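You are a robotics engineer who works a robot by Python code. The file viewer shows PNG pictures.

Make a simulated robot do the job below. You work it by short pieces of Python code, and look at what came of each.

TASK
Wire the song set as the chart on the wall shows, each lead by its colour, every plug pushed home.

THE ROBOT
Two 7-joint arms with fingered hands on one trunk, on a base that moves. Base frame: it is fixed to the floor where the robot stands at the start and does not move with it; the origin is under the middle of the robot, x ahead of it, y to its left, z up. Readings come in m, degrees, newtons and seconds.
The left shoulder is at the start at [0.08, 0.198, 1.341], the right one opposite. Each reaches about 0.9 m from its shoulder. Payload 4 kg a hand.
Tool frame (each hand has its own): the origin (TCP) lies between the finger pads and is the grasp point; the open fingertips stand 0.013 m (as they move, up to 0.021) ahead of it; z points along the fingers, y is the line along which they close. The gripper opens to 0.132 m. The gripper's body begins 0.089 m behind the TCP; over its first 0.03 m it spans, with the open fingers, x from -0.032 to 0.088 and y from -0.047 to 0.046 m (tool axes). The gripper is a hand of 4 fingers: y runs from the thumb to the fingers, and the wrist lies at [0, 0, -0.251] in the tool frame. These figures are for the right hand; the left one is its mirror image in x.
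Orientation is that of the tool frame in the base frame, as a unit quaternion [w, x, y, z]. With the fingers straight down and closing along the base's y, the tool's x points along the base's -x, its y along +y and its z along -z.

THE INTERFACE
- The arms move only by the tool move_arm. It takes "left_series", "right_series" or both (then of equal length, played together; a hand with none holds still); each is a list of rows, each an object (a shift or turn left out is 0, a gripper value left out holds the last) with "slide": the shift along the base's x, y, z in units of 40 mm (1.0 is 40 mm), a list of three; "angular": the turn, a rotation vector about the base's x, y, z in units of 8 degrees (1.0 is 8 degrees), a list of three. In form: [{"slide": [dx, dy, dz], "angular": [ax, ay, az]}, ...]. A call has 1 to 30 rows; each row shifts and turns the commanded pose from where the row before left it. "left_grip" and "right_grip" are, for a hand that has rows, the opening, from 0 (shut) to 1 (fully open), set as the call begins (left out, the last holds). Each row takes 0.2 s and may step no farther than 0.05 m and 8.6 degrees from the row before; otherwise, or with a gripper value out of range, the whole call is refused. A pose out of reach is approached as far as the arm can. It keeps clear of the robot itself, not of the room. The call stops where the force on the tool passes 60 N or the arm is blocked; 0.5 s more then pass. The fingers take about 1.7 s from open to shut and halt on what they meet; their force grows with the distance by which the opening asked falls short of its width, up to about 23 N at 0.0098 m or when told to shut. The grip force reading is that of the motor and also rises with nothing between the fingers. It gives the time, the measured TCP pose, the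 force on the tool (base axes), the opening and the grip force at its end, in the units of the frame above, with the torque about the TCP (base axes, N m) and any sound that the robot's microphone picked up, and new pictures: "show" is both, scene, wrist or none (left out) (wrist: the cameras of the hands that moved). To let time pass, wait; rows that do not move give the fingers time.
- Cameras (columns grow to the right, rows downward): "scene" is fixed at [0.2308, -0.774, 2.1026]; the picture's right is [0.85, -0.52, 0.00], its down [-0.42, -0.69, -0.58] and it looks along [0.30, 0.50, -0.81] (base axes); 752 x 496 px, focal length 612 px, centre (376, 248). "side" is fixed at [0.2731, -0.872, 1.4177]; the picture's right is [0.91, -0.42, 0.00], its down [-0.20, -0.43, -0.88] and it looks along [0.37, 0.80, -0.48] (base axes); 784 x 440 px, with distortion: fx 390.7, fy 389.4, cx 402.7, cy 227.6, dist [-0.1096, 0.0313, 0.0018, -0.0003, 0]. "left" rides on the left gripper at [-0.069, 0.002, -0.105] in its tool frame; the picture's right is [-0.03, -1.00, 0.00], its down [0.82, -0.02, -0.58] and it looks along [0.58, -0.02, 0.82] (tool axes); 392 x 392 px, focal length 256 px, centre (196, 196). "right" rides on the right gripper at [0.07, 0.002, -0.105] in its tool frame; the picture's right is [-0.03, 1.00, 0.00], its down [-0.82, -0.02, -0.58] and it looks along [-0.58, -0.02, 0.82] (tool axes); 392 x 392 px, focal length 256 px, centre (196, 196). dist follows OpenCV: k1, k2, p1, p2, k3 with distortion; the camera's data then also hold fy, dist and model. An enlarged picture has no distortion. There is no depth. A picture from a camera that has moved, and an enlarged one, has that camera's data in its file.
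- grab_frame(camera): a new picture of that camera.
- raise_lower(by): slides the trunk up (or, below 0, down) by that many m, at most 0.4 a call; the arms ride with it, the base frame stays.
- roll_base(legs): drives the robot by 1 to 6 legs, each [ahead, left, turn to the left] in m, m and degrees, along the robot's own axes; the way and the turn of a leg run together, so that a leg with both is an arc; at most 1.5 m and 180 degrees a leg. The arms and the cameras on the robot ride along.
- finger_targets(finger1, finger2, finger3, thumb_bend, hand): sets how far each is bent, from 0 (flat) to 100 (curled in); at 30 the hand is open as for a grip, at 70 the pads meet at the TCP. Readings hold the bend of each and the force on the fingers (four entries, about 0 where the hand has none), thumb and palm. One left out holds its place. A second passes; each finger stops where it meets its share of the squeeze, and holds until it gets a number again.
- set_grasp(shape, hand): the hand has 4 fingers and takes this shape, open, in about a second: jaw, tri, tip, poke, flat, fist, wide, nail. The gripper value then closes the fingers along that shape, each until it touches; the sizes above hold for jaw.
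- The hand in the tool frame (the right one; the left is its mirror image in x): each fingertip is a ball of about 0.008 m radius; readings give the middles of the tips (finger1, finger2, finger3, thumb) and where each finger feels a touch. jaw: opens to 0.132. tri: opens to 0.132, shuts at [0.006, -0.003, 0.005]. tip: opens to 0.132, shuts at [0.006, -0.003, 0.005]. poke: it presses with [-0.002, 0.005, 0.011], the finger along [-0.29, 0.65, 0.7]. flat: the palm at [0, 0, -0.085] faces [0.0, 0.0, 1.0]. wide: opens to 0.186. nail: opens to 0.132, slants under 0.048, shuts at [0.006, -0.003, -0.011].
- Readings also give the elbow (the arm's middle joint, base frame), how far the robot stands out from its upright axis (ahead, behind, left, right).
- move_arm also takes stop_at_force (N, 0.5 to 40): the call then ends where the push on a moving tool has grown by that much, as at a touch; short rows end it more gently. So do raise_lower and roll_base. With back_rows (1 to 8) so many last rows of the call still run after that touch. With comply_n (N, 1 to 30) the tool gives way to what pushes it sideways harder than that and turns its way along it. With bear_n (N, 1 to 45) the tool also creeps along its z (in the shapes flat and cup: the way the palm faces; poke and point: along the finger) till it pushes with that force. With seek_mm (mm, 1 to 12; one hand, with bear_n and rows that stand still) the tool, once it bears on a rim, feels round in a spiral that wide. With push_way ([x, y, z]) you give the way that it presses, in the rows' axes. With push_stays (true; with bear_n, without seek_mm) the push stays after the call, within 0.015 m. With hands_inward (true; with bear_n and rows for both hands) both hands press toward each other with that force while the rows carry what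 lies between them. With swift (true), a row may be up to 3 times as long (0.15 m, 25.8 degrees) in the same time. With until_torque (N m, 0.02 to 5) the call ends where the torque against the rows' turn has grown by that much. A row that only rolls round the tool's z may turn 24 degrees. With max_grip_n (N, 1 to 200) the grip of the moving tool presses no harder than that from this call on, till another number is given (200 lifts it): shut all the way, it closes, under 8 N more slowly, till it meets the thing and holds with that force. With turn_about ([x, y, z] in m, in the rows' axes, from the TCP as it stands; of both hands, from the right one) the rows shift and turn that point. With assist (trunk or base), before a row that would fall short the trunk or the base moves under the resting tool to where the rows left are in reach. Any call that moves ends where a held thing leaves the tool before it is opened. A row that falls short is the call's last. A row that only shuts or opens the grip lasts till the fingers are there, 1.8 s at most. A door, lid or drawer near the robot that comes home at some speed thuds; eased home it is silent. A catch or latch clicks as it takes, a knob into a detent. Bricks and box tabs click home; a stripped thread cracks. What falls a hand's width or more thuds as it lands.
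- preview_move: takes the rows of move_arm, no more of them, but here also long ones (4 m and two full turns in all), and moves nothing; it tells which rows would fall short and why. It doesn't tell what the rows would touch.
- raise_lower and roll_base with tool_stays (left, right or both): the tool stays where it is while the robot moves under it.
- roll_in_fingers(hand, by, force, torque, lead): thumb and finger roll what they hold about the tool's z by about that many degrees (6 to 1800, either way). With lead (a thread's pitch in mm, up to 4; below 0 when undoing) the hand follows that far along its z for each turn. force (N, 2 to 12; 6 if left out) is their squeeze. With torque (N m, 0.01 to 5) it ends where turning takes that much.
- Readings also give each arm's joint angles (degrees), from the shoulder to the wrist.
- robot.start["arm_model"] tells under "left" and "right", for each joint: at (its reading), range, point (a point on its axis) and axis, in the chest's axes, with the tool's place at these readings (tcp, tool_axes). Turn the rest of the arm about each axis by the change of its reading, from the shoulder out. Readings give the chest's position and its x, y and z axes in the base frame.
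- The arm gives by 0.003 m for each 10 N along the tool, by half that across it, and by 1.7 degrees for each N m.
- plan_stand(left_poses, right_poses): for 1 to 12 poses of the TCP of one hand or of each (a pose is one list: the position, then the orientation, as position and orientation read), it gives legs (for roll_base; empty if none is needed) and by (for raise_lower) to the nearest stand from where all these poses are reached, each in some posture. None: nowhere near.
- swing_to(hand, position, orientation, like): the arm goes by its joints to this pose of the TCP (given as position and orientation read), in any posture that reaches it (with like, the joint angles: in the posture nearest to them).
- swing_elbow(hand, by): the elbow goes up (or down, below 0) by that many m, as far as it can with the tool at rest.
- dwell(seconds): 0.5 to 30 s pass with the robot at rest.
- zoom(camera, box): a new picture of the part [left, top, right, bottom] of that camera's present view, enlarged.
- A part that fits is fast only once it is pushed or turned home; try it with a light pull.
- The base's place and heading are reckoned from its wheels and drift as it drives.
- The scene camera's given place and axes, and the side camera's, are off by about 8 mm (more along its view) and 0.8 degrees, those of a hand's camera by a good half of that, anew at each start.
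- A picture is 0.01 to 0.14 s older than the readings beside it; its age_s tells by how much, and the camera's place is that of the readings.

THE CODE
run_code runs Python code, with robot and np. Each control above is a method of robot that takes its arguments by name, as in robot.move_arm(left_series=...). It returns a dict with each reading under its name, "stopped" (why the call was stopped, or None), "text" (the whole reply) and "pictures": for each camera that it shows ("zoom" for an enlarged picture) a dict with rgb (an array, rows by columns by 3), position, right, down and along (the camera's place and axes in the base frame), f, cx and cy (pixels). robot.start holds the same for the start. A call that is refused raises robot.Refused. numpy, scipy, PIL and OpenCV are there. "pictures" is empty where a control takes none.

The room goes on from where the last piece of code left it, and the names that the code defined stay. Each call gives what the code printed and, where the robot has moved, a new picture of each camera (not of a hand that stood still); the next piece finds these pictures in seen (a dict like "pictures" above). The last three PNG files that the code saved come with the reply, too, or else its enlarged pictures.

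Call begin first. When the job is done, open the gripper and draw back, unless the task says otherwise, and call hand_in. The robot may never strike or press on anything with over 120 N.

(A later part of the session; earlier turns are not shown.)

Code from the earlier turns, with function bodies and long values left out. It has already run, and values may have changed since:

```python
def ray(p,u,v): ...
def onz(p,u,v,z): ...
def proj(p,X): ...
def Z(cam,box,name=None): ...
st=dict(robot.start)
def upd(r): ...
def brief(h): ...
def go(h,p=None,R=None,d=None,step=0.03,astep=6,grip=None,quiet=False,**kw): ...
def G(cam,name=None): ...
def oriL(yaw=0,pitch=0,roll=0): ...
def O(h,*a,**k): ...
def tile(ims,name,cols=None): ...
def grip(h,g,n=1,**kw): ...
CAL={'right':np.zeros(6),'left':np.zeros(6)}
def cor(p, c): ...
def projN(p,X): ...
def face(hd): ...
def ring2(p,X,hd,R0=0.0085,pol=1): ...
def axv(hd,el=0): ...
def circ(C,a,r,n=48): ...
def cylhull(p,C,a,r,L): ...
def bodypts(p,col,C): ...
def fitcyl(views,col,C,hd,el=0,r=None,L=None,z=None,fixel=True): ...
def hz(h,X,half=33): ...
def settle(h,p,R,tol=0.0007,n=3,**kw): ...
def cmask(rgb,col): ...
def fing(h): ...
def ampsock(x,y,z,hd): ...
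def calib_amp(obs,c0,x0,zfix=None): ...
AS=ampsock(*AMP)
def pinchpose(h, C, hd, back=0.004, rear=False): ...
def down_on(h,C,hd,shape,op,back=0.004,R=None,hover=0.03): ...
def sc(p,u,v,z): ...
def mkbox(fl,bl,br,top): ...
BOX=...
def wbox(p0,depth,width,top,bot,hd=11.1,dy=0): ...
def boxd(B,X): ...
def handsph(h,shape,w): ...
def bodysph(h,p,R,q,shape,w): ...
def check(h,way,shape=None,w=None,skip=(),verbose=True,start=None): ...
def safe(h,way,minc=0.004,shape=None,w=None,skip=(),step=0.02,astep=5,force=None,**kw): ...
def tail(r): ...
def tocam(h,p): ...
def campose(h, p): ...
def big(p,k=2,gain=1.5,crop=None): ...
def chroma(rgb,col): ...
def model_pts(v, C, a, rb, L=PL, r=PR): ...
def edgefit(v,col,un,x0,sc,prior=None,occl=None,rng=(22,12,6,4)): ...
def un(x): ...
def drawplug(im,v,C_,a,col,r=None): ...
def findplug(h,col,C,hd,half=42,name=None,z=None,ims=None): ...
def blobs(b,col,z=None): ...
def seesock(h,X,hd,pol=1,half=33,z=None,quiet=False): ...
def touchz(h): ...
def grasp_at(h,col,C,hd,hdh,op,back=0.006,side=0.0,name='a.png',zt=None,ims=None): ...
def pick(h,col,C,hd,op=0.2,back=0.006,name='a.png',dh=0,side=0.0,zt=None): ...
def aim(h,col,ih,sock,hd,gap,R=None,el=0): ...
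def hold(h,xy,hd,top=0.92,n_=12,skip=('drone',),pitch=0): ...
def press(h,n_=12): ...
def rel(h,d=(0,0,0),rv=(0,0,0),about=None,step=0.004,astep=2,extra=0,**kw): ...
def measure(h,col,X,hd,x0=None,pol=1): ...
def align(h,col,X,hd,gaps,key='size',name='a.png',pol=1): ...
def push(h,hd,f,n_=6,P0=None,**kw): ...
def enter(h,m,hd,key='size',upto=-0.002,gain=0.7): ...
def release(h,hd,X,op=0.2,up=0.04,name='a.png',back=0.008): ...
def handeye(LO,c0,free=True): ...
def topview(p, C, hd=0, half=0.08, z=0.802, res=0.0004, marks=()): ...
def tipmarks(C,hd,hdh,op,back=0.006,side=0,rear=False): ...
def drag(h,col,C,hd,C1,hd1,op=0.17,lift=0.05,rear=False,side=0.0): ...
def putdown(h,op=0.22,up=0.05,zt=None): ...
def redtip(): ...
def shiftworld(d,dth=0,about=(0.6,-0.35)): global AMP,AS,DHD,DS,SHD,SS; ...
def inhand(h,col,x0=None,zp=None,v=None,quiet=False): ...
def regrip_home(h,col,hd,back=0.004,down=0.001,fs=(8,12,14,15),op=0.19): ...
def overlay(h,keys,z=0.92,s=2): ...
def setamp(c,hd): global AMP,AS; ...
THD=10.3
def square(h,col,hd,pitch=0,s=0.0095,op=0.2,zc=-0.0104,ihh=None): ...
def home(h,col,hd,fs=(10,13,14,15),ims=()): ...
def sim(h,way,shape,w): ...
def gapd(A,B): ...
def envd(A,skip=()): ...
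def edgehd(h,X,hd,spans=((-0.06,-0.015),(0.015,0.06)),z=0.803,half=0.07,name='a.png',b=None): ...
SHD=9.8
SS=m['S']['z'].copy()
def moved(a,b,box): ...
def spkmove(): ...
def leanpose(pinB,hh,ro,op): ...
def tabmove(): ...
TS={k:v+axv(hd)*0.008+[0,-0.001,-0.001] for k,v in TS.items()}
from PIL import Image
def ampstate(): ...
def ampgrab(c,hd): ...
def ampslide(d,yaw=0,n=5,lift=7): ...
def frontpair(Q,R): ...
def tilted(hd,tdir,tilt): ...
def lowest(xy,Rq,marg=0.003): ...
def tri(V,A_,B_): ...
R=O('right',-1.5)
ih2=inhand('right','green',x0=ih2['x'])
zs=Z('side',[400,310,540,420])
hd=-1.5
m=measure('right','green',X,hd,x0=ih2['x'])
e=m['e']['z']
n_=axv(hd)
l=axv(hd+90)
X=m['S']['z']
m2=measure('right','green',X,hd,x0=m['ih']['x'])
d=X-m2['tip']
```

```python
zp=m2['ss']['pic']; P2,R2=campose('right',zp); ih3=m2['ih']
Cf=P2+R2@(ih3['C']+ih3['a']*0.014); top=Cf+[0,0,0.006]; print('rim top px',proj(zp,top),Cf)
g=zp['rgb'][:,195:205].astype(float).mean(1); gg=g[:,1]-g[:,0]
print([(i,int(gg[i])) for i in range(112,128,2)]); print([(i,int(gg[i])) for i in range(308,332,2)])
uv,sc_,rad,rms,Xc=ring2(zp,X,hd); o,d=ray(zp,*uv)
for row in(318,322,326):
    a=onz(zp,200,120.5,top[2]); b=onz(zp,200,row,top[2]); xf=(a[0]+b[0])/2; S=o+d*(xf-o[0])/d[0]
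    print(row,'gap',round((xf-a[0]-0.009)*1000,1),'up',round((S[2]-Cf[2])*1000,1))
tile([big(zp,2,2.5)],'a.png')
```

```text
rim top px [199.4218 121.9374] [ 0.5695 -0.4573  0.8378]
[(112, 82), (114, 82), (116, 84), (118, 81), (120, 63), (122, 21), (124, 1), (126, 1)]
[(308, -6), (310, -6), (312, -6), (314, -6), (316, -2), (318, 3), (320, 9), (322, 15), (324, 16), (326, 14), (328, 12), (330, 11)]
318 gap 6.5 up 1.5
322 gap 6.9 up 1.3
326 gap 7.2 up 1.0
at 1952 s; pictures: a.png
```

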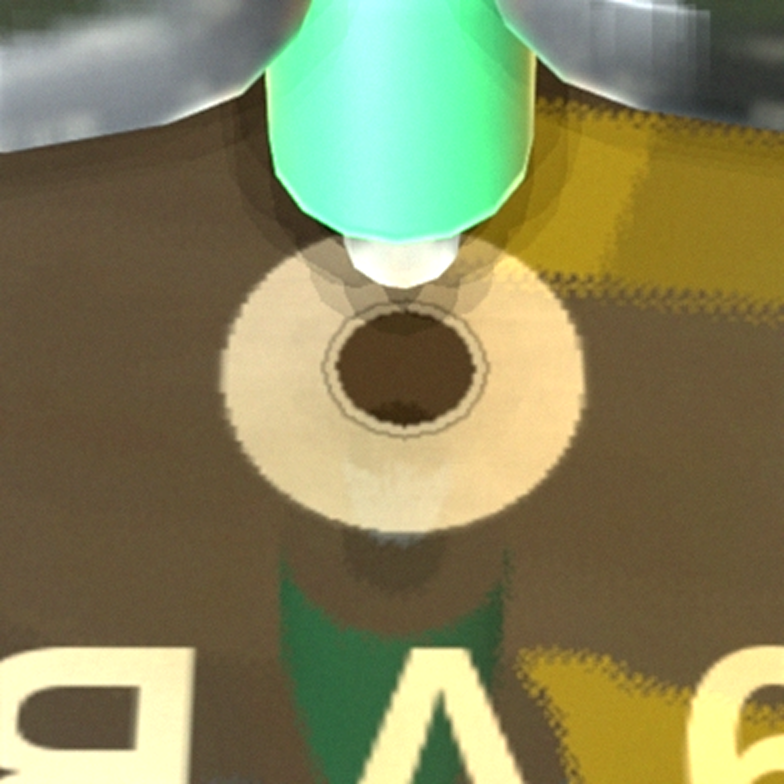

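```python
m2['e']['mix']=np.array([0.0062,0.0001,0.0019])
P0=enter('right',m2,hd,key='mix',upto=-0.002,gain=1.0)
s=push('right',hd,4,6,P0); fing('right')
z=hz('right',X-axv(hd)*0.006,40); tile([big(z,2,1.6)],'a.png')
```

```text
entered mm [1.7 0.2 1.7] [0.0, 1.8, -0.6] None
  | stops so far: 2
push 4 travel mm [ 4.  -0.7  2.1] F mean [-2.4  0.2 -0.5] now -2.5 None   | stops so far: 2
  tips [[0.0178, 0.0055, -0.0095], [-0.0179, 0.011, -0.011], [-0.0183, -0.0113, -0.011], [0.0172, -0.0084, -0.0085]] ff [0.1, 8.6, 8.1, 0.1, 0.1, 0.0] bend [75.0, 73.0, 73.0, 61.0] touch [None, [-0.0207, 0.0061, -0.0054], [-0.019, -0.0048, -0.0055], None]
at 1956 s; pictures: scene, right, side, a.png
```

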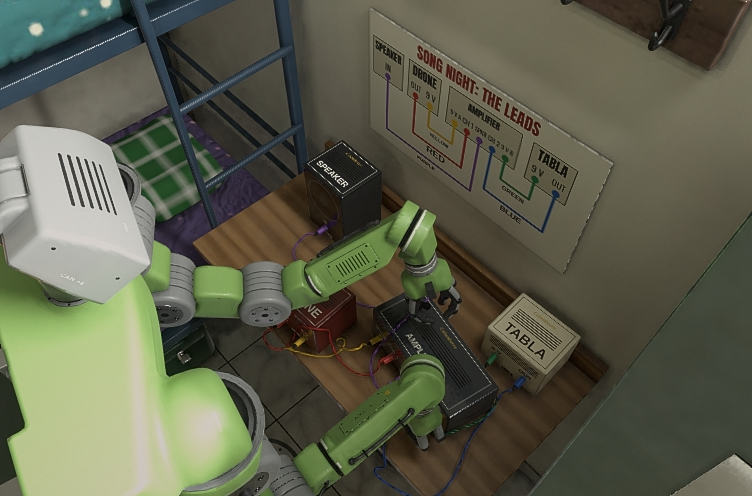

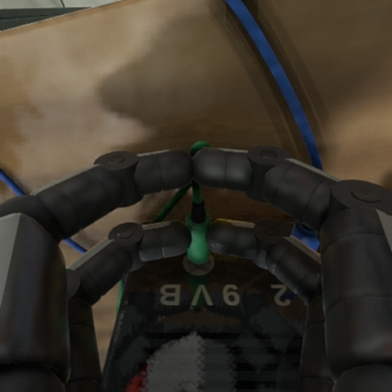

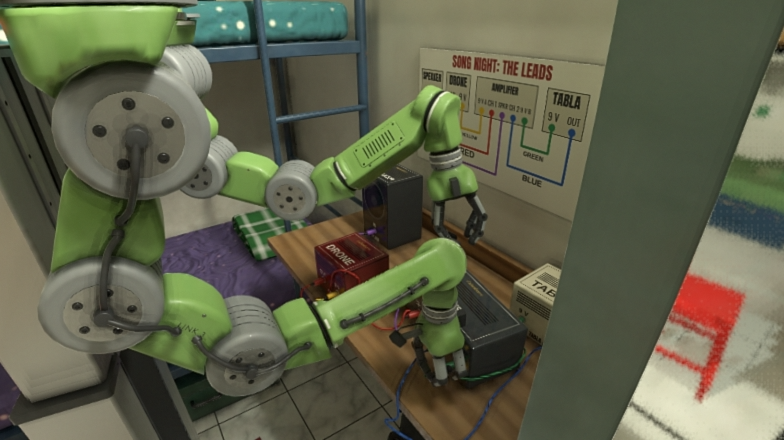

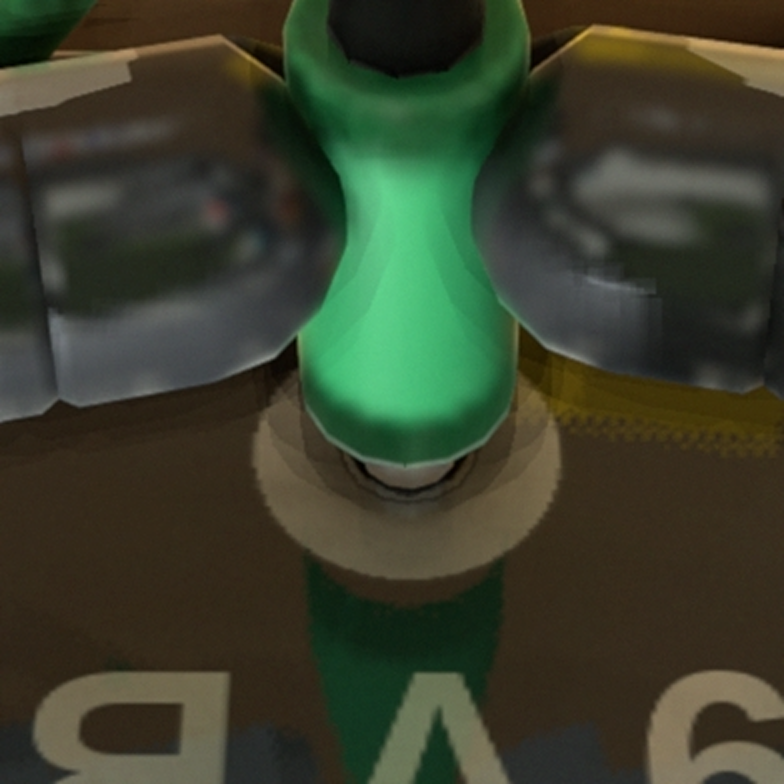

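```python
grip('right',0,n=1,max_grip_n=13); fing('right')
for f_ in(7,9,11):
    s=push('right',hd,f_,6,P0); fing('right')
    if s or st['stopped']: break
z=hz('right',X-axv(hd)*0.006,40); tile([big(z,2,1.6)],'a.png')
```

```text
tips [[0.018, 0.0048, -0.0101], [-0.0179, 0.011, -0.011], [-0.0183, -0.0113, -0.011], [0.0172, -0.0084, -0.0085]] ff [0.0, 11.4, 11.5, 0.1, 0.0, 0.0] bend [75.0, 73.0, 73.0, 61.0] touch [None, [-0.02, 0.0052, -0.0059], [-0.0187, -0.0046, -0.0056], None]
push 7 travel mm [ 3.7 -0.4  1.9] F mean [-4.7  0.3 -0.3] now -6.3 None   | stops so far: 2
  tips [[0.018, 0.0048, -0.0101], [-0.0179, 0.011, -0.011], [-0.0185, -0.0095, -0.0102], [0.0172, -0.0084, -0.0085]] ff [0.0, 11.8, 11.7, 0.1, 0.1, 0.0] bend [75.0, 73.0, 73.0, 61.0] touch [None, [-0.0184, 0.0069, -0.0059], [-0.0189, -0.0052, -0.0071], None]
push 9 travel mm [8.9 0.2 0.9] F mean [-6.5  0.2  0.3] now -5.5 None   | stops so far: 2
  tips [[0.018, 0.0048, -0.0101], [-0.0179, 0.011, -0.011], [-0.0185, -0.0095, -0.0102], [0.0172, -0.0084, -0.0085]] ff [0.0, 12.3, 11.9, 0.0, 0.0, 0.0] bend [75.0, 73.0, 74.0, 61.0] touch [None, [-0.0187, 0.0057, -0.006], [-0.0192, -0.0046, -0.0059], None]
push 11 travel mm [11.6  0.5 -0.1] F mean [-7.3 -0.3  0.4] now -11.2 None   | heard: snap | stops so far: 2
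  tips [[0.018, 0.0048, -0.0101], [-0.0179, 0.011, -0.011], [-0.0185, -0.0095, -0.0102], [0.0172, -0.0084, -0.0085]] ff [0.0, 12.6, 11.8, 0.0, 0.1, 0.0] bend [75.0, 73.0, 74.0, 61.0] touch [None, [-0.017, 0.0056, -0.0061], [-0.0193, -0.0052, -0.0062], None]
at 1961 s; pictures: scene, right, side, a.png
```

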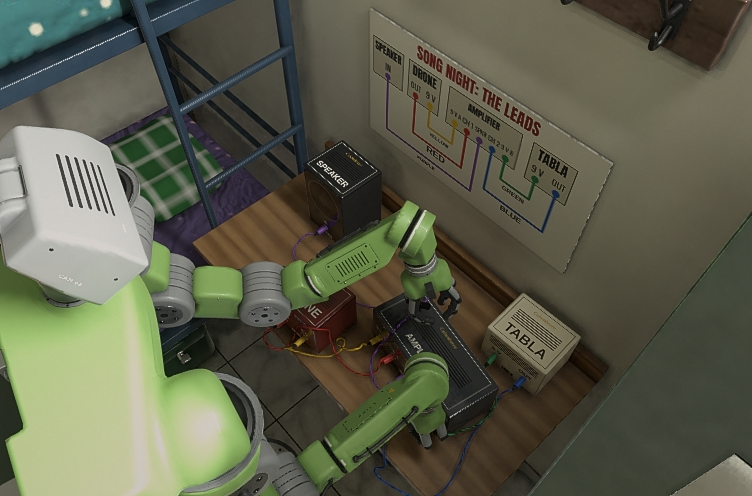

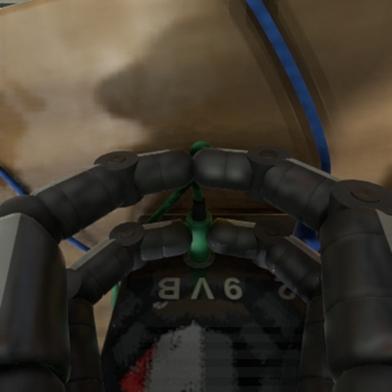

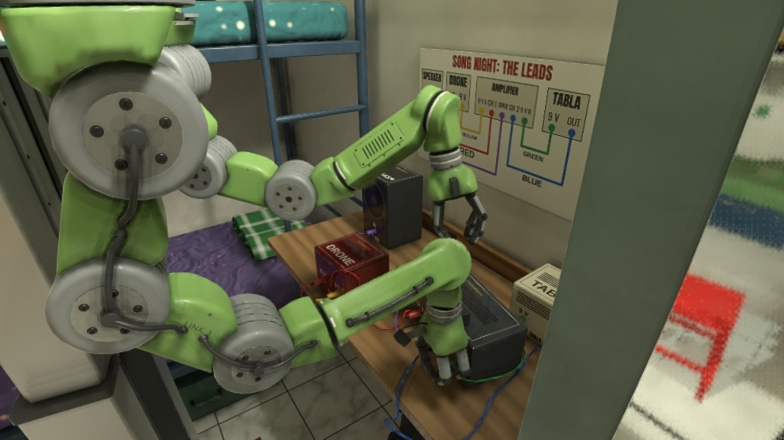

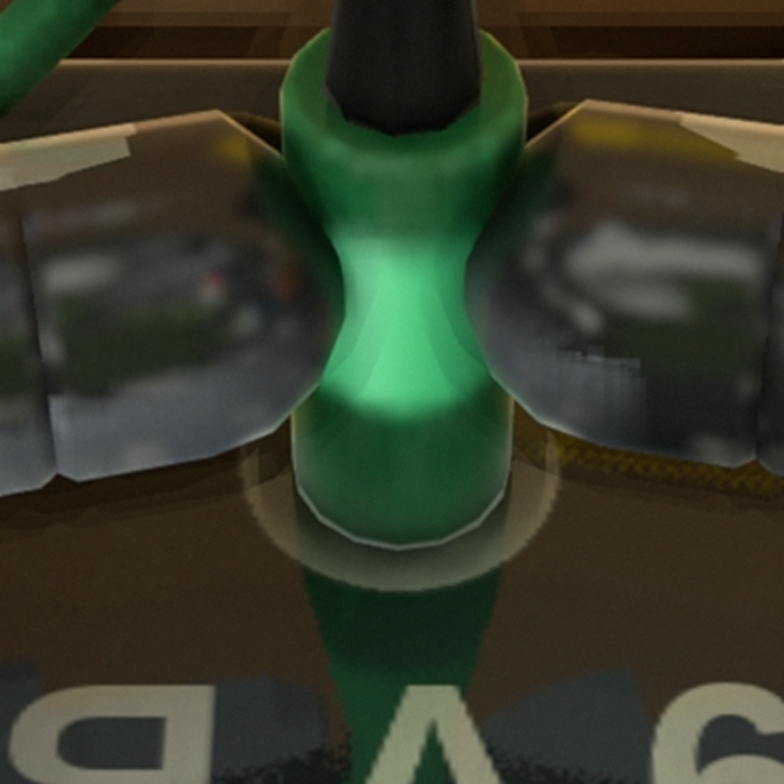

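```python
z=release('right',hd,X,op=0.18,up=0.05,name='a.png')
zs=Z('side',[400,310,540,420]); tile([big(zs,1,1.8),big(z,1,1.6)],'a.png')
```

```text
push 1 travel mm [0. 0. 0.] F mean [-4.   0.5 -1.7] now -0.5 None   | stops so far: 2
pull [2.02, 0.24, -2.09] moved mm -0.4   | stops so far: 2
right t=1968.0 p=[ 0.537  -0.4553  0.8853] z=[ 0.026 -0.002 -1.   ] x=[-1.     0.01  -0.026] F=[0.2, 0.6, -0.3] w=0.0245 g=0.1 stop=None
at 1968 s; pictures: scene, right, side, a.png
```

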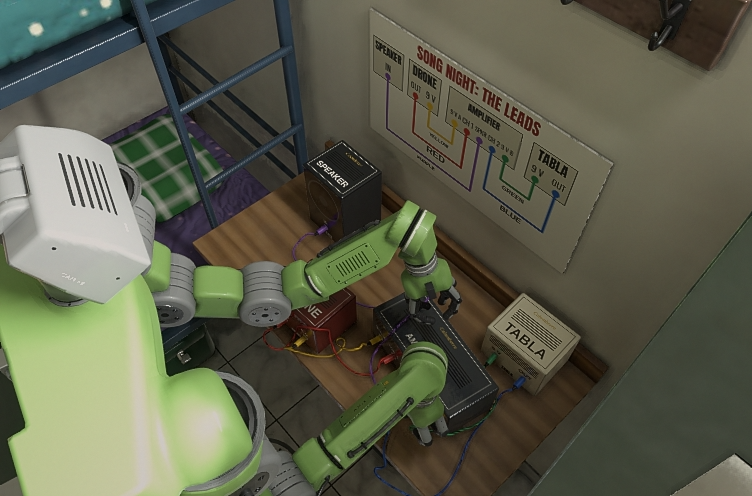

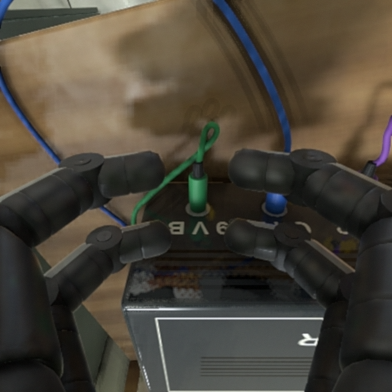

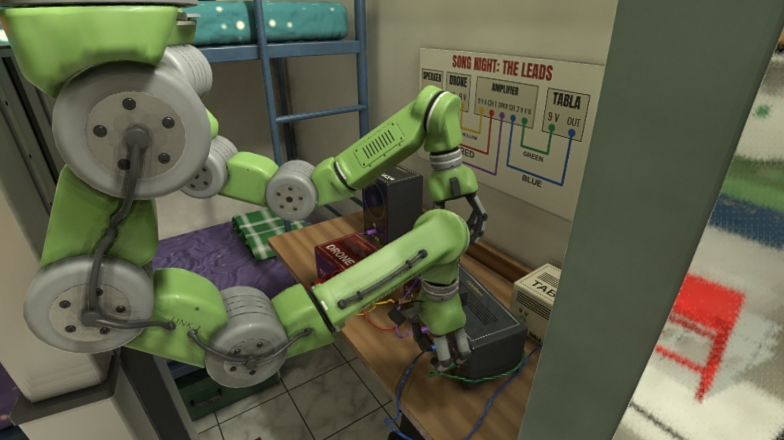

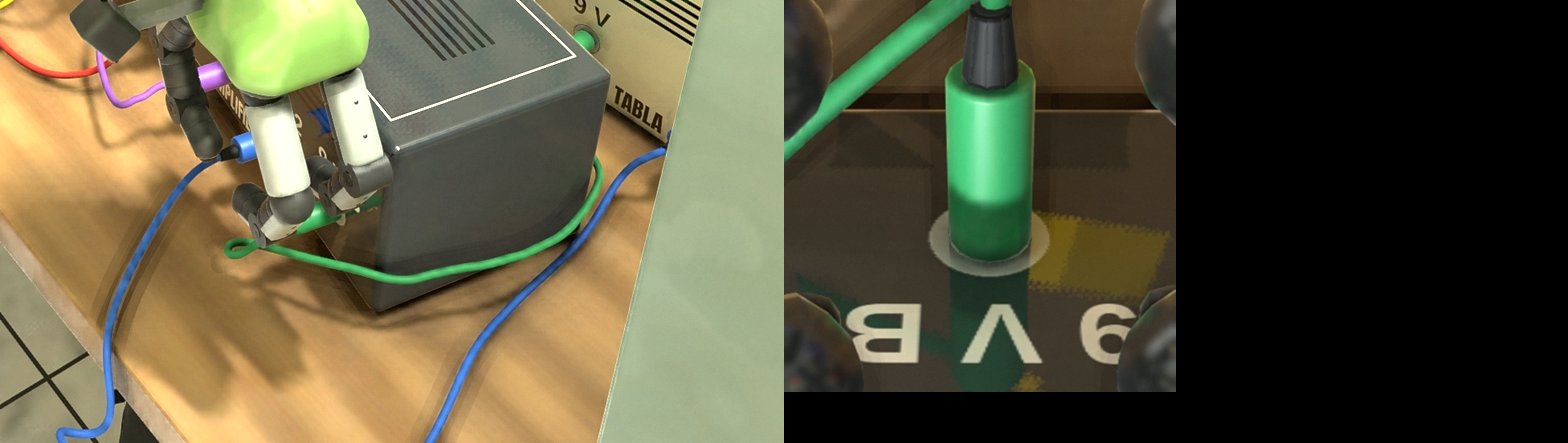

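```python
setamp(np.array([0.6533,-0.3495]),-1.5)
rel('right',[0.0,0,0.06],step=0.012); grip('right',0.6,n=2)
ok=safe('left',[(np.array([0.735,-0.33,1.02]),oriL(-85,15))],minc=0.012,grip=0.7)
print(TS)
t1=hz('left',np.array(TS['9V'])-axv(THD)*0.012,26); t2=hz('left',np.array(TS['OUT'])-axv(THD)*0.012,26)
tile([big(t1,1,1.5),big(t2,1,1.5),big(G('left'),1,1.3)],'a.png')
ok=safe('left',[(np.array([0.66,-0.20,1.06]),oriL(-45,15)),(np.array([0.60,-0.02,1.10]),oriL(0,25))],minc=0.012)
ims=[]
ok=safe('right',[(np.array([0.555,-0.41,0.95]),O('right',-1.5))],minc=0.012)
for k in('9VB','CH2','SPKR'): ims.append(big(hz('right',AS[k]-axv(-1.5)*0.012,30),1,1.6))
tile(ims,'b.png')
```

```text
clear {} ik 0.0 [-17.  39.  25.  48. 144. 135. -23.]
left t=1973.4 p=[ 0.7362 -0.3281  1.0194] z=[ 0.024 -0.258 -0.966] x=[ 0.087 -0.962  0.26 ] F=[-0.5, -0.1, -0.1] w=0.091 g=0.1 stop=None err 2.3 mm 0.2 deg
{'9V': array([ 0.7845, -0.4116,  0.84  ]), 'OUT': array([ 0.8002, -0.4886,  0.84  ])}
clear {} ik 0.0 [ 14. -19.  70.  91. 113. 163.   8.]
left t=1978.1 p=[ 0.6008 -0.018   1.0997] z=[ 0.42  -0.002 -0.908] x=[ 0.908 -0.002  0.42 ] F=[-0.2, -0.3, 0.3] w=0.091 g=0.1 stop=None err 2.2 mm 0.2 deg
clear {'amp': (0.023, 'hand', 0, 1.0)} ik 0.0 [-12. -21.  66.  70. 117. 152.  40.]
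right t=1979.9 p=[ 0.5547 -0.4116  0.9495] z=[ 0.002 -0.002 -1.   ] x=[-1.     0.022 -0.002] F=[0.9, -0.3, 0.4] w=0.0783 g=0.0 stop=None err 1.7 mm 0.3 deg
at 1980 s; pictures: scene, right, left, side, a.png, b.png
```

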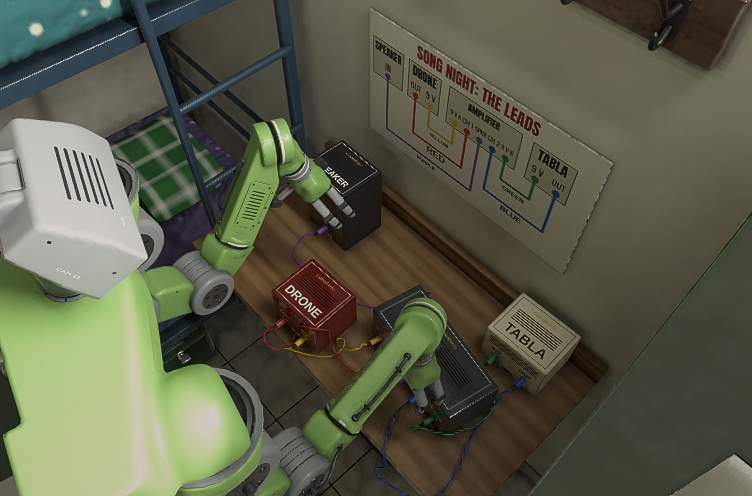

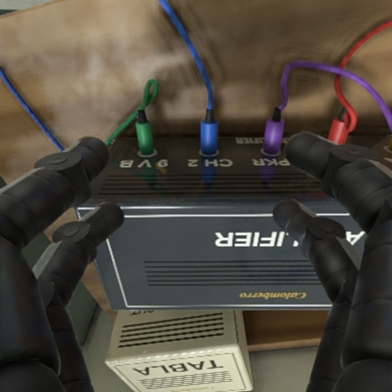

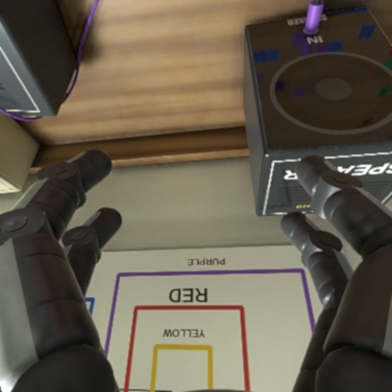

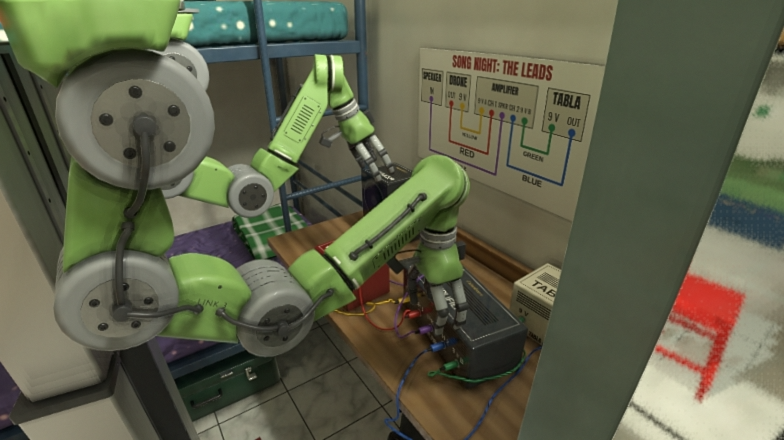

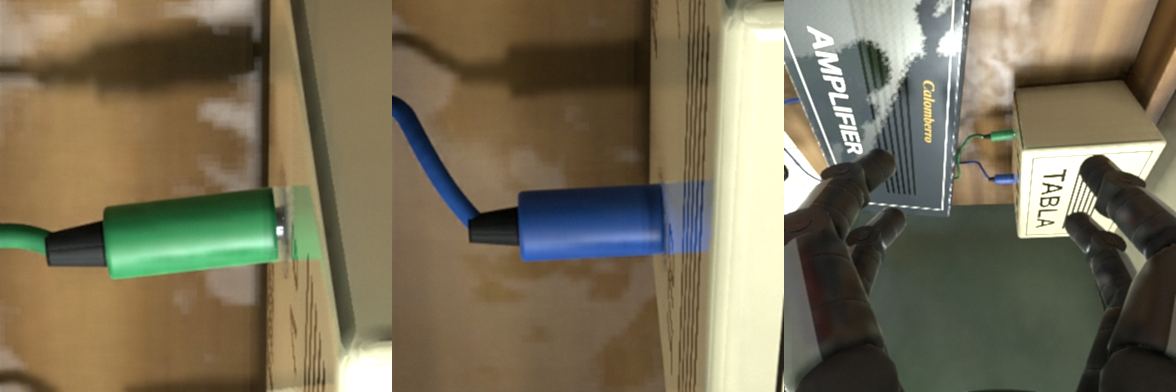

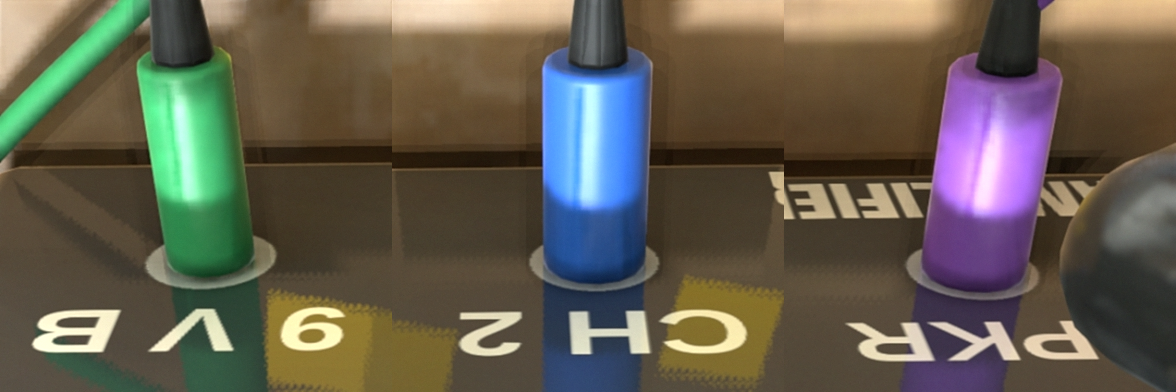

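```python
ims=[]
ok=safe('right',[(np.array([0.565,-0.42,0.965]),O('right',-90))],minc=0.012,grip=0.8)
for k in('9VB','CH2'): ims.append(big(hz('right',AS[k]-axv(-1.5)*0.010,26),1,1.7))
ok=safe('right',[(np.array([0.575,-0.33,0.975]),O('right',0)),(np.array([0.572,-0.29,0.975]),O('right',88))],minc=0.012)
for k in('9VA',): ims.append(big(hz('right',AS[k]-axv(-1.5)*0.010,26),1,1.7))
tile(ims,'a.png')
```

```text
clear {'amp': (0.022, 'hand', 0, 0.08)} ik 0.0 [-10. -17.  63.  72. 108. 161. 118.]
right t=1983.8 p=[ 0.5651 -0.4192  0.9655] z=[ 0.001 -0.001 -1.   ] x=[ 0.008  1.    -0.001] F=[0.9, 0.4, 0.3] w=0.1031 g=0.1 stop=None err 0.9 mm 0.5 deg
clear {} ik 0.0 [-27. -15.  87.  33. 131. 133. -20.]
right t=1991.9 p=[ 0.573  -0.2914  0.9751] z=[-0.003  0.003 -1.   ] x=[-0.037 -0.999 -0.003] F=[0.3, -0.3, 0.2] w=0.1031 g=0.0 stop=None err 1.7 mm 0.3 deg
at 1992 s; pictures: scene, right, side, a.png
```

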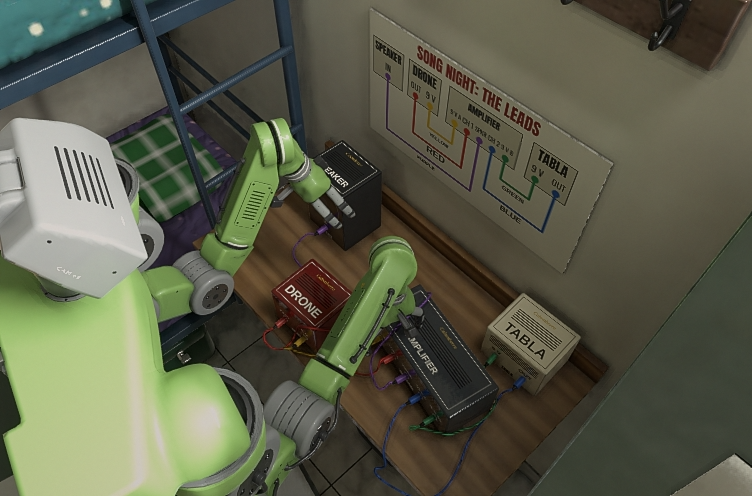

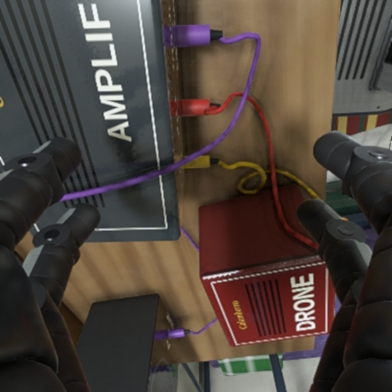

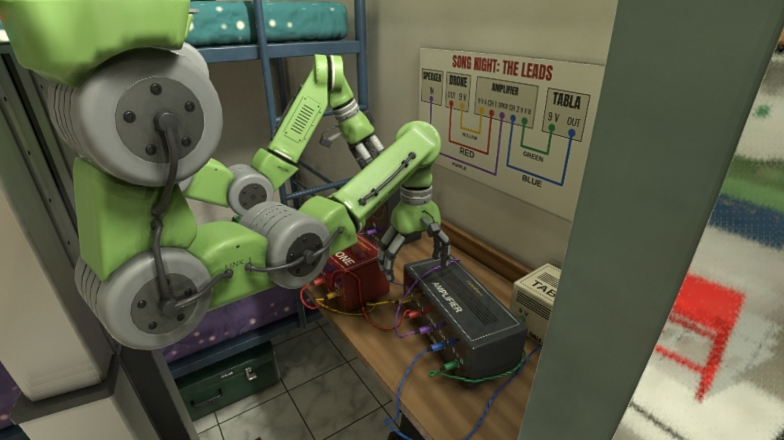

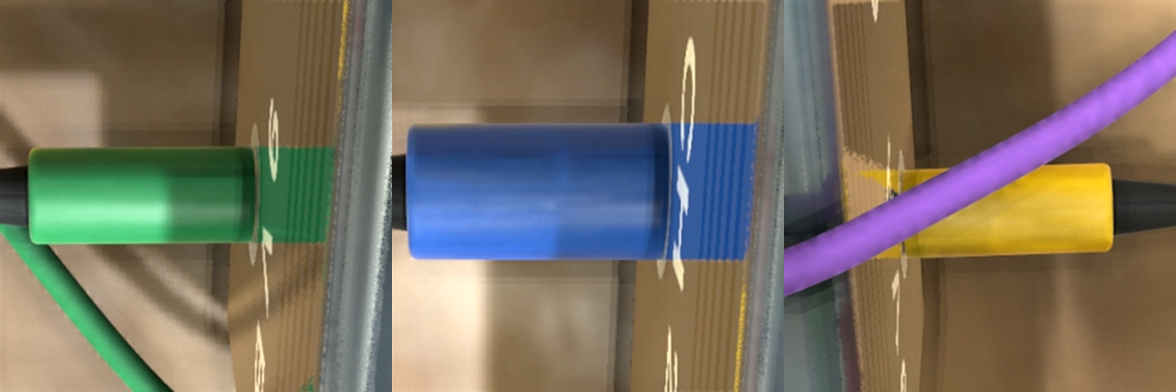

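```python
ims=[]
ims.append(big(hz('right',AS['CH1']-axv(-1.5)*0.010,26),1,1.7)); ims.append(big(hz('right',SS-axv(SHD)*0.010,16),1,1.9))
ok=safe('right',[(np.array([0.572,-0.235,0.975]),O('right',88))],minc=0.012)
ims.append(big(hz('right',AS['9VA']-axv(-1.5)*0.010,26),1,1.7))
tile(ims,'a.png')
ok=safe('right',[(np.array([0.66,-0.36,1.0]),O('right',0)),(np.array([0.765,-0.40,0.975]),O('right',-79))],minc=0.012,grip=0.6)
ims=[]
zt1=hz('right',np.array(TS['9V'])-axv(THD)*0.006,20); zt2=hz('right',np.array(TS['OUT'])-axv(THD)*0.006,20)
tile([big(zt1,1,1.4),big(zt2,1,1.4)],'b.png')
```

```text
clear {} ik 0.0 [-33.  -5.  78.  33. 130. 134. -15.]
right t=1993.1 p=[ 0.573  -0.2338  0.9748] z=[ 0.001 -0.001 -1.   ] x=[-0.031 -1.     0.001] F=[0.7, -0.5, 0.2] w=0.1031 g=0.0 stop=None err 1.6 mm 0.2 deg
clear {} ik 0.0 [ -9.  47.   7.  52. 130. 135. 127.]
right t=2000.9 p=[ 0.7665 -0.3995  0.9757] z=[ 0.001 -0.006 -1.   ] x=[-0.196  0.981 -0.006] F=[-1.2, 0.0, -0.2] w=0.0794 g=0.1 stop=None err 1.7 mm 0.4 deg
at 2001 s; pictures: scene, right, side, a.png, b.png
```

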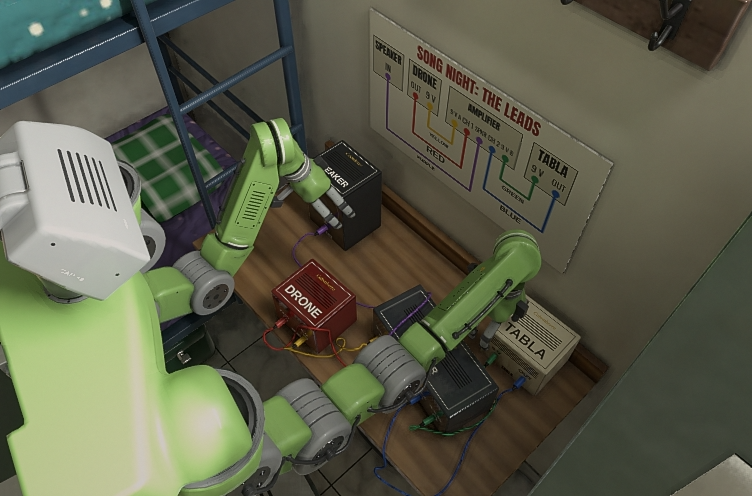

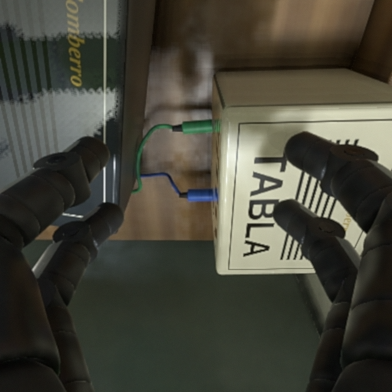

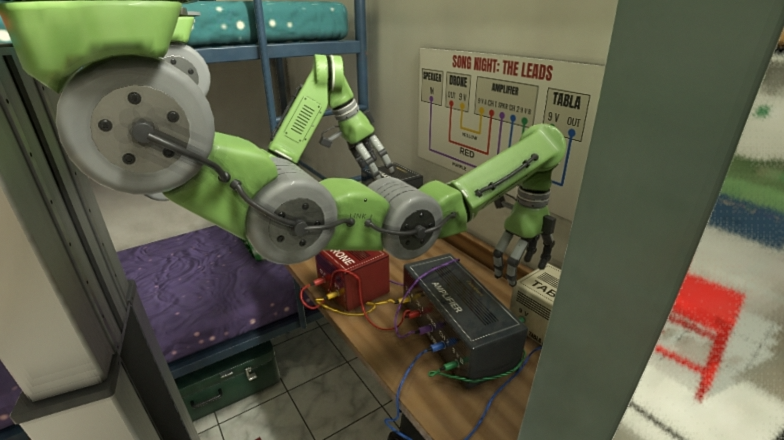

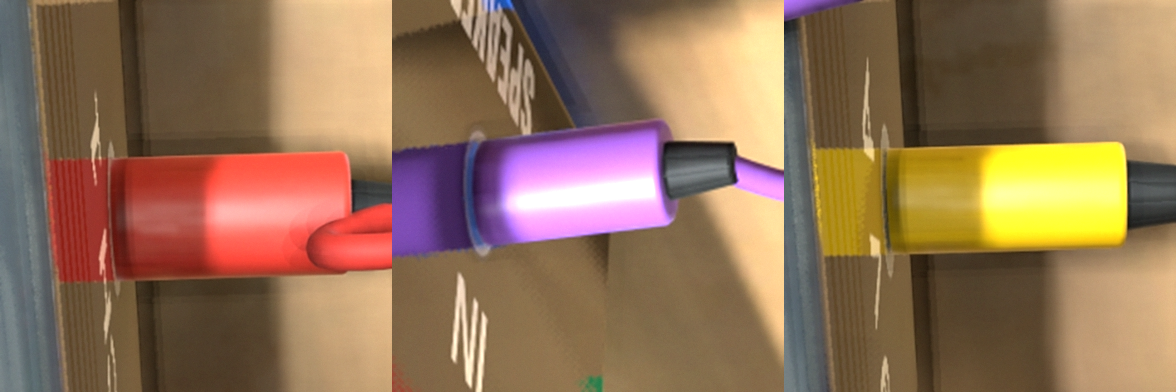

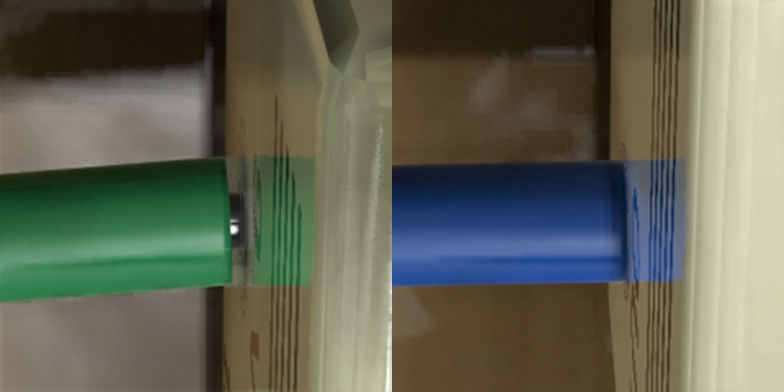

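```python
ok=safe('right',[(np.array([0.74,-0.47,1.05]),O('right',-30,8)),(np.array([0.70,-0.555,1.10]),O('right',5,20))],minc=0.012); assert ok
upd(robot.set_grasp(shape='jaw',hand='right')); grip('right',0.17,max_grip_n=200)
c=BOX['amp']['c']; hda=BOX['amp']['hd']
ok=safe('left',[(np.array([0.63,-0.16,1.05]),oriL(-35,15)),(np.array([0.645,-0.27,1.0]),oriL(-70,0)),(np.r_[c,0.98],oriL(hda-90))],minc=0.012); assert ok
upd(robot.set_grasp(shape='wide',hand='left')); grip('left',0.87,max_grip_n=200)
Image.fromarray(overlay('left',['amp','tabla'],z=0.915,s=2)).save('a.png')
check('left',[(np.r_[c,0.897],oriL(hda-90))])
```

```text
clear {} ik 0.0 [ 10.  11.  51.  75. 117. 158.   9.]
right t=2005.8 p=[ 0.7015 -0.5549  1.1009] z=[ 0.344  0.027 -0.939] x=[-0.936 -0.074 -0.345] F=[0.7, -0.7, 0.5] w=0.0794 g=0.1 stop=None err 1.8 mm 0.5 deg
clear {} ik 0.0 [-29.  25.  34.  53. 119. 149. -33.]
left t=2015.2 p=[ 0.6528 -0.3486  0.9817] z=[ 0.004 -0.004 -1.   ] x=[-0.028 -1.     0.004] F=[0.6, 0.0, 0.0] w=0.091 g=0.0 stop=None err 2.0 mm 0.4 deg
clear {'tabla': (0.032, 'hand', 0, 0.6), 'amp': (0.003, 'hand', 0, 1.0)} ik 0.0 [-29.  20.  42.  34. 141. 118. -12.]
at 2018 s; pictures: scene, right, left, side, a.png
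```

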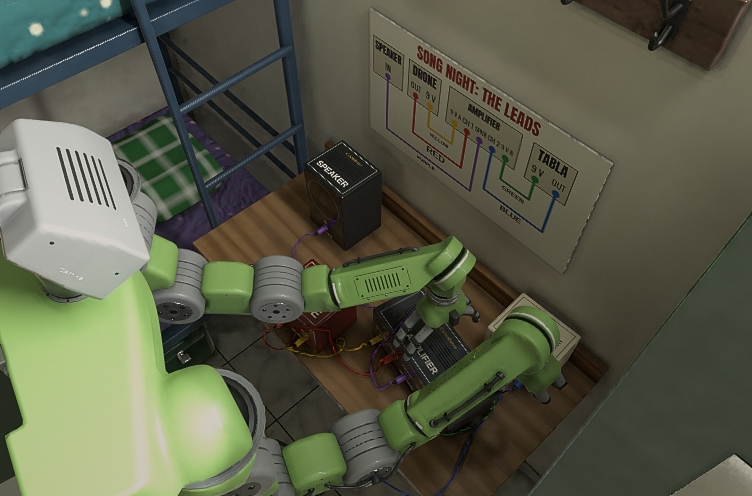

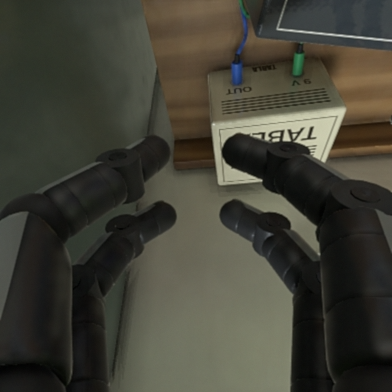

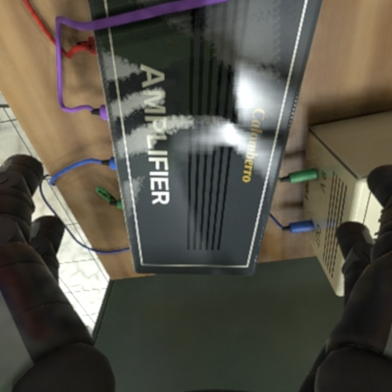

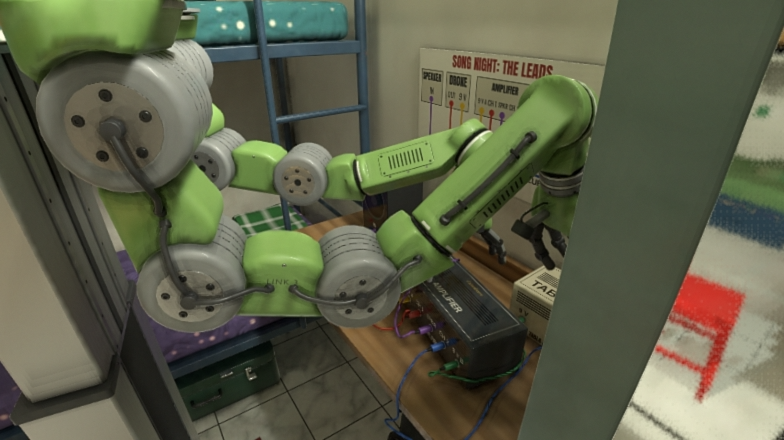

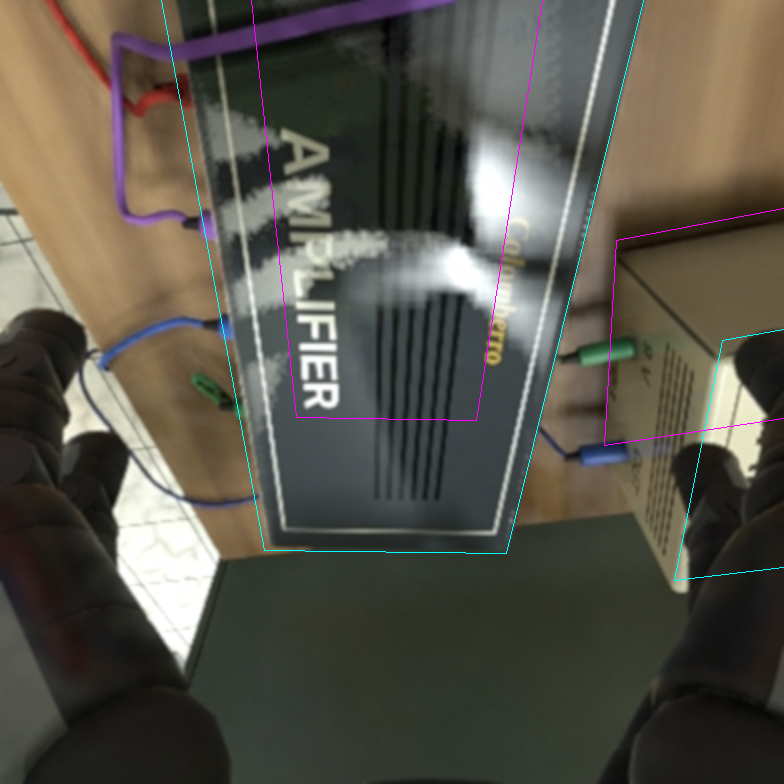

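```python
ampgrab(np.array([0.655,-0.347]),-1.2)
W=ampslide(np.array([-0.024,0.006]),yaw=0.5,n=4,lift=7)
print(brief('left'))
grip('left',0.85,n=3)
W=np.array(W); cnew=W[:,:2].mean(0); print(cnew)
r=go('left',np.r_[cnew,0.985],oriL(-91),step=0.010,stop_at_force=4)
setamp(cnew,-0.8)
Image.fromarray(overlay('left',['amp','tabla'],z=0.915,s=2)).save('a.png')
```

```text
edges x,y,z [(0.5886, -0.3274, 0.9147), (0.5869, -0.3636, 0.9159), (0.7164, -0.3663, 0.9148), (0.7175, -0.33, 0.9157)] F [-3.7, 0.5, 3.0] T [0.0, -0.03, -0.04] ff [23.5, 25.2, 23.5, 0.0, 22.2]
  edges x,y,z [(0.5882, -0.3284, 0.9149), (0.5869, -0.364, 0.9151), (0.7164, -0.3651, 0.9155), (0.7184, -0.3294, 0.9141)] F [10.9, -5.5, -5.3] T [-0.08, -0.77, 0.04] ff [20.1, 20.3, 28.0, 0.0, 25.7]
  edges x,y,z [(0.5846, -0.3273, 0.9021), (0.5835, -0.3631, 0.9028), (0.714, -0.3655, 0.9154), (0.7141, -0.3294, 0.9148)] F [16.0, -7.1, -5.7] T [-0.04, -0.08, -0.07] ff [19.5, 20.8, 30.4, 0.0, 26.2]
  edges x,y,z [(0.5793, -0.3238, 0.9026), (0.5791, -0.36, 0.9028), (0.7085, -0.3617, 0.9138), (0.709, -0.3254, 0.9146)] F [16.8, -5.6, -6.7] T [0.01, -0.16, -0.06] ff [19.3, 20.7, 30.1, 0.0, 26.3]
  edges x,y,z [(0.5743, -0.3225, 0.9041), (0.5729, -0.3572, 0.9053), (0.7033, -0.3601, 0.9147), (0.7041, -0.3233, 0.9141)] F [15.6, -4.8, -5.5] T [0.05, -0.09, -0.07] ff [19.3, 20.7, 29.9, 0.0, 25.1]
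  edges x,y,z [(0.5695, -0.3219, 0.9042), (0.5689, -0.358, 0.9057), (0.6988, -0.3593, 0.9147), (0.7005, -0.3235, 0.9146)] F [15.8, -3.8, -3.3] T [0.06, -0.07, -0.05] ff [19.1, 20.4, 30.0, 0.0, 25.4]
  edges x,y,z [(0.5692, -0.3215, 0.903), (0.5695, -0.3576, 0.9035), (0.6977, -0.3595, 0.9158), (0.7001, -0.3228, 0.9143)] F [4.3, 5.1, 8.9] T [0.08, 0.7, -0.16] ff [22.8, 23.5, 25.0, 0.1, 22.4]
left t=2030.2 p=[ 0.6302 -0.3401  0.9016] z=[-0.033 -0.001 -0.999] x=[-0.011 -1.     0.002] F=[4.3, 5.1, 8.9] w=0.125 g=23.2 stop=None
[ 0.6341 -0.3404]
left t=2036.8 p=[ 0.634  -0.3418  0.9798] z=[ 0.021 -0.004 -1.   ] x=[-0.014 -1.     0.004] F=[-0.3, -0.5, -0.5] w=0.1587 g=0.0 stop=None err 5.4 mm 1.3 deg
at 2037 s; pictures: scene, left, side, a.png
```

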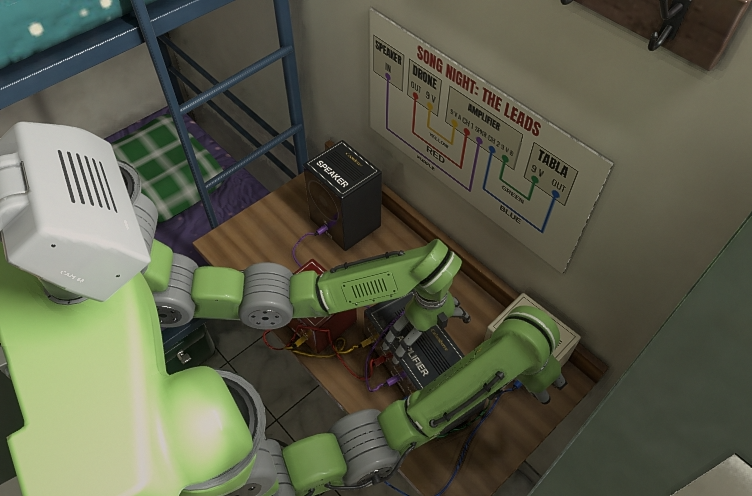

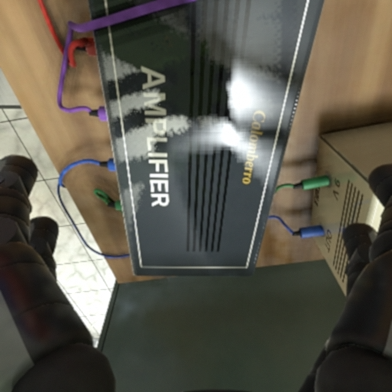

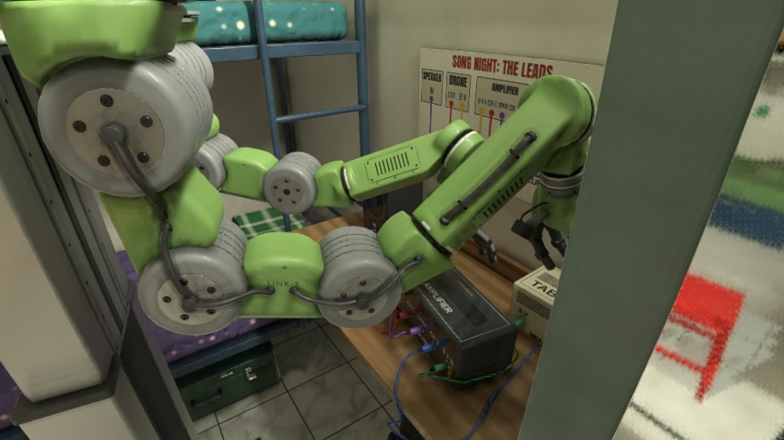

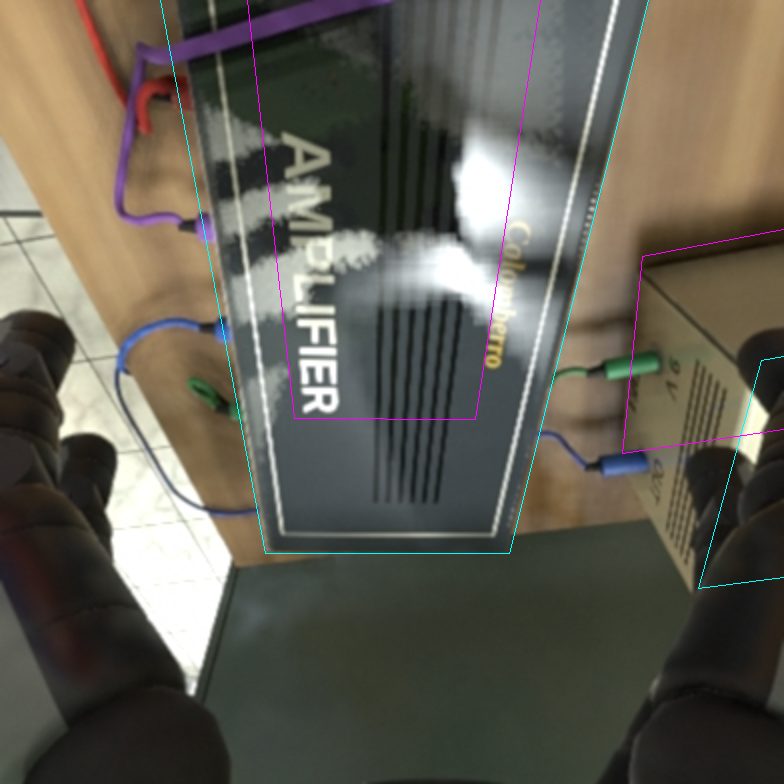

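```python
ok=safe('left',[(np.array([0.625,-0.24,1.0]),oriL(-80,0)),(np.array([0.61,-0.13,1.03]),oriL(-70,10))],minc=0.012); assert ok
Cp=np.array(TS['9V'])-axv(THD)*0.0155
R=O('right',8)
ok=safe('right',[(np.array([0.73,-0.46,1.0]),O('right',8,5)),(np.array([0.742,-0.418,0.945]),R)],minc=0.008); assert ok
ims=[]; f=findplug('right','green',Cp,THD+2,half=36,z=0.84,ims=ims)
t=pinchpose('right',f['C'],8,0.005); t[2]=0.8455; print(t)
check('right',[(t+[0,0,0.06],R),(t,R),(t+axv(THD)*0.004,R)],'jaw',0.17*0.132)
b=cor(G('right'),CAL['right'])
ims.append(topview(b,f['C']-axv(8)*0.015,8,half=0.06,z=0.84,res=0.0003,marks=tipmarks(f['C'],8,8,0.17,back=0.005)))
tile(ims,'a.png')
```

```text
clear {} ik 0.0 [  1. -16.  81.  55. 123. 157. -43.]
left t=2040.3 p=[ 0.6122 -0.1276  1.0281] z=[ 0.063 -0.168 -0.984] x=[ 0.34  -0.923  0.179] F=[-0.1, 1.0, -0.5] w=0.1587 g=0.0 stop=None err 3.8 mm 0.4 deg
clear {'tabla': (0.025, 'hand', 1, 1.0), 'amp': (0.024, 'hand', 1, 1.0)} ik 0.0 [ -7.  33.  26.  44. 134. 129.  43.]
right t=2043.6 p=[ 0.742  -0.4157  0.9448] z=[-0.002 -0.    -1.   ] x=[-0.99  -0.14   0.002] F=[0.6, 0.3, 0.2] w=0.0218 g=0.0 stop=None err 2.3 mm 0.1 deg
green C [ 0.7694 -0.4179  0.84  ] hd 13.9 rms 0.169
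[ 0.7466 -0.4211  0.8455]
clear {'tabla': (0.007, 'hand', 2, 1.0), 'amp': (0.011, 'hand', 1, 0.67), 'table': (0.032, 'hand', 1, 1.0)} ik 0.0 [ -7.  43.   5.  39. 146. 106.  55.]
at 2044 s; pictures: scene, right, left, side, a.png
```

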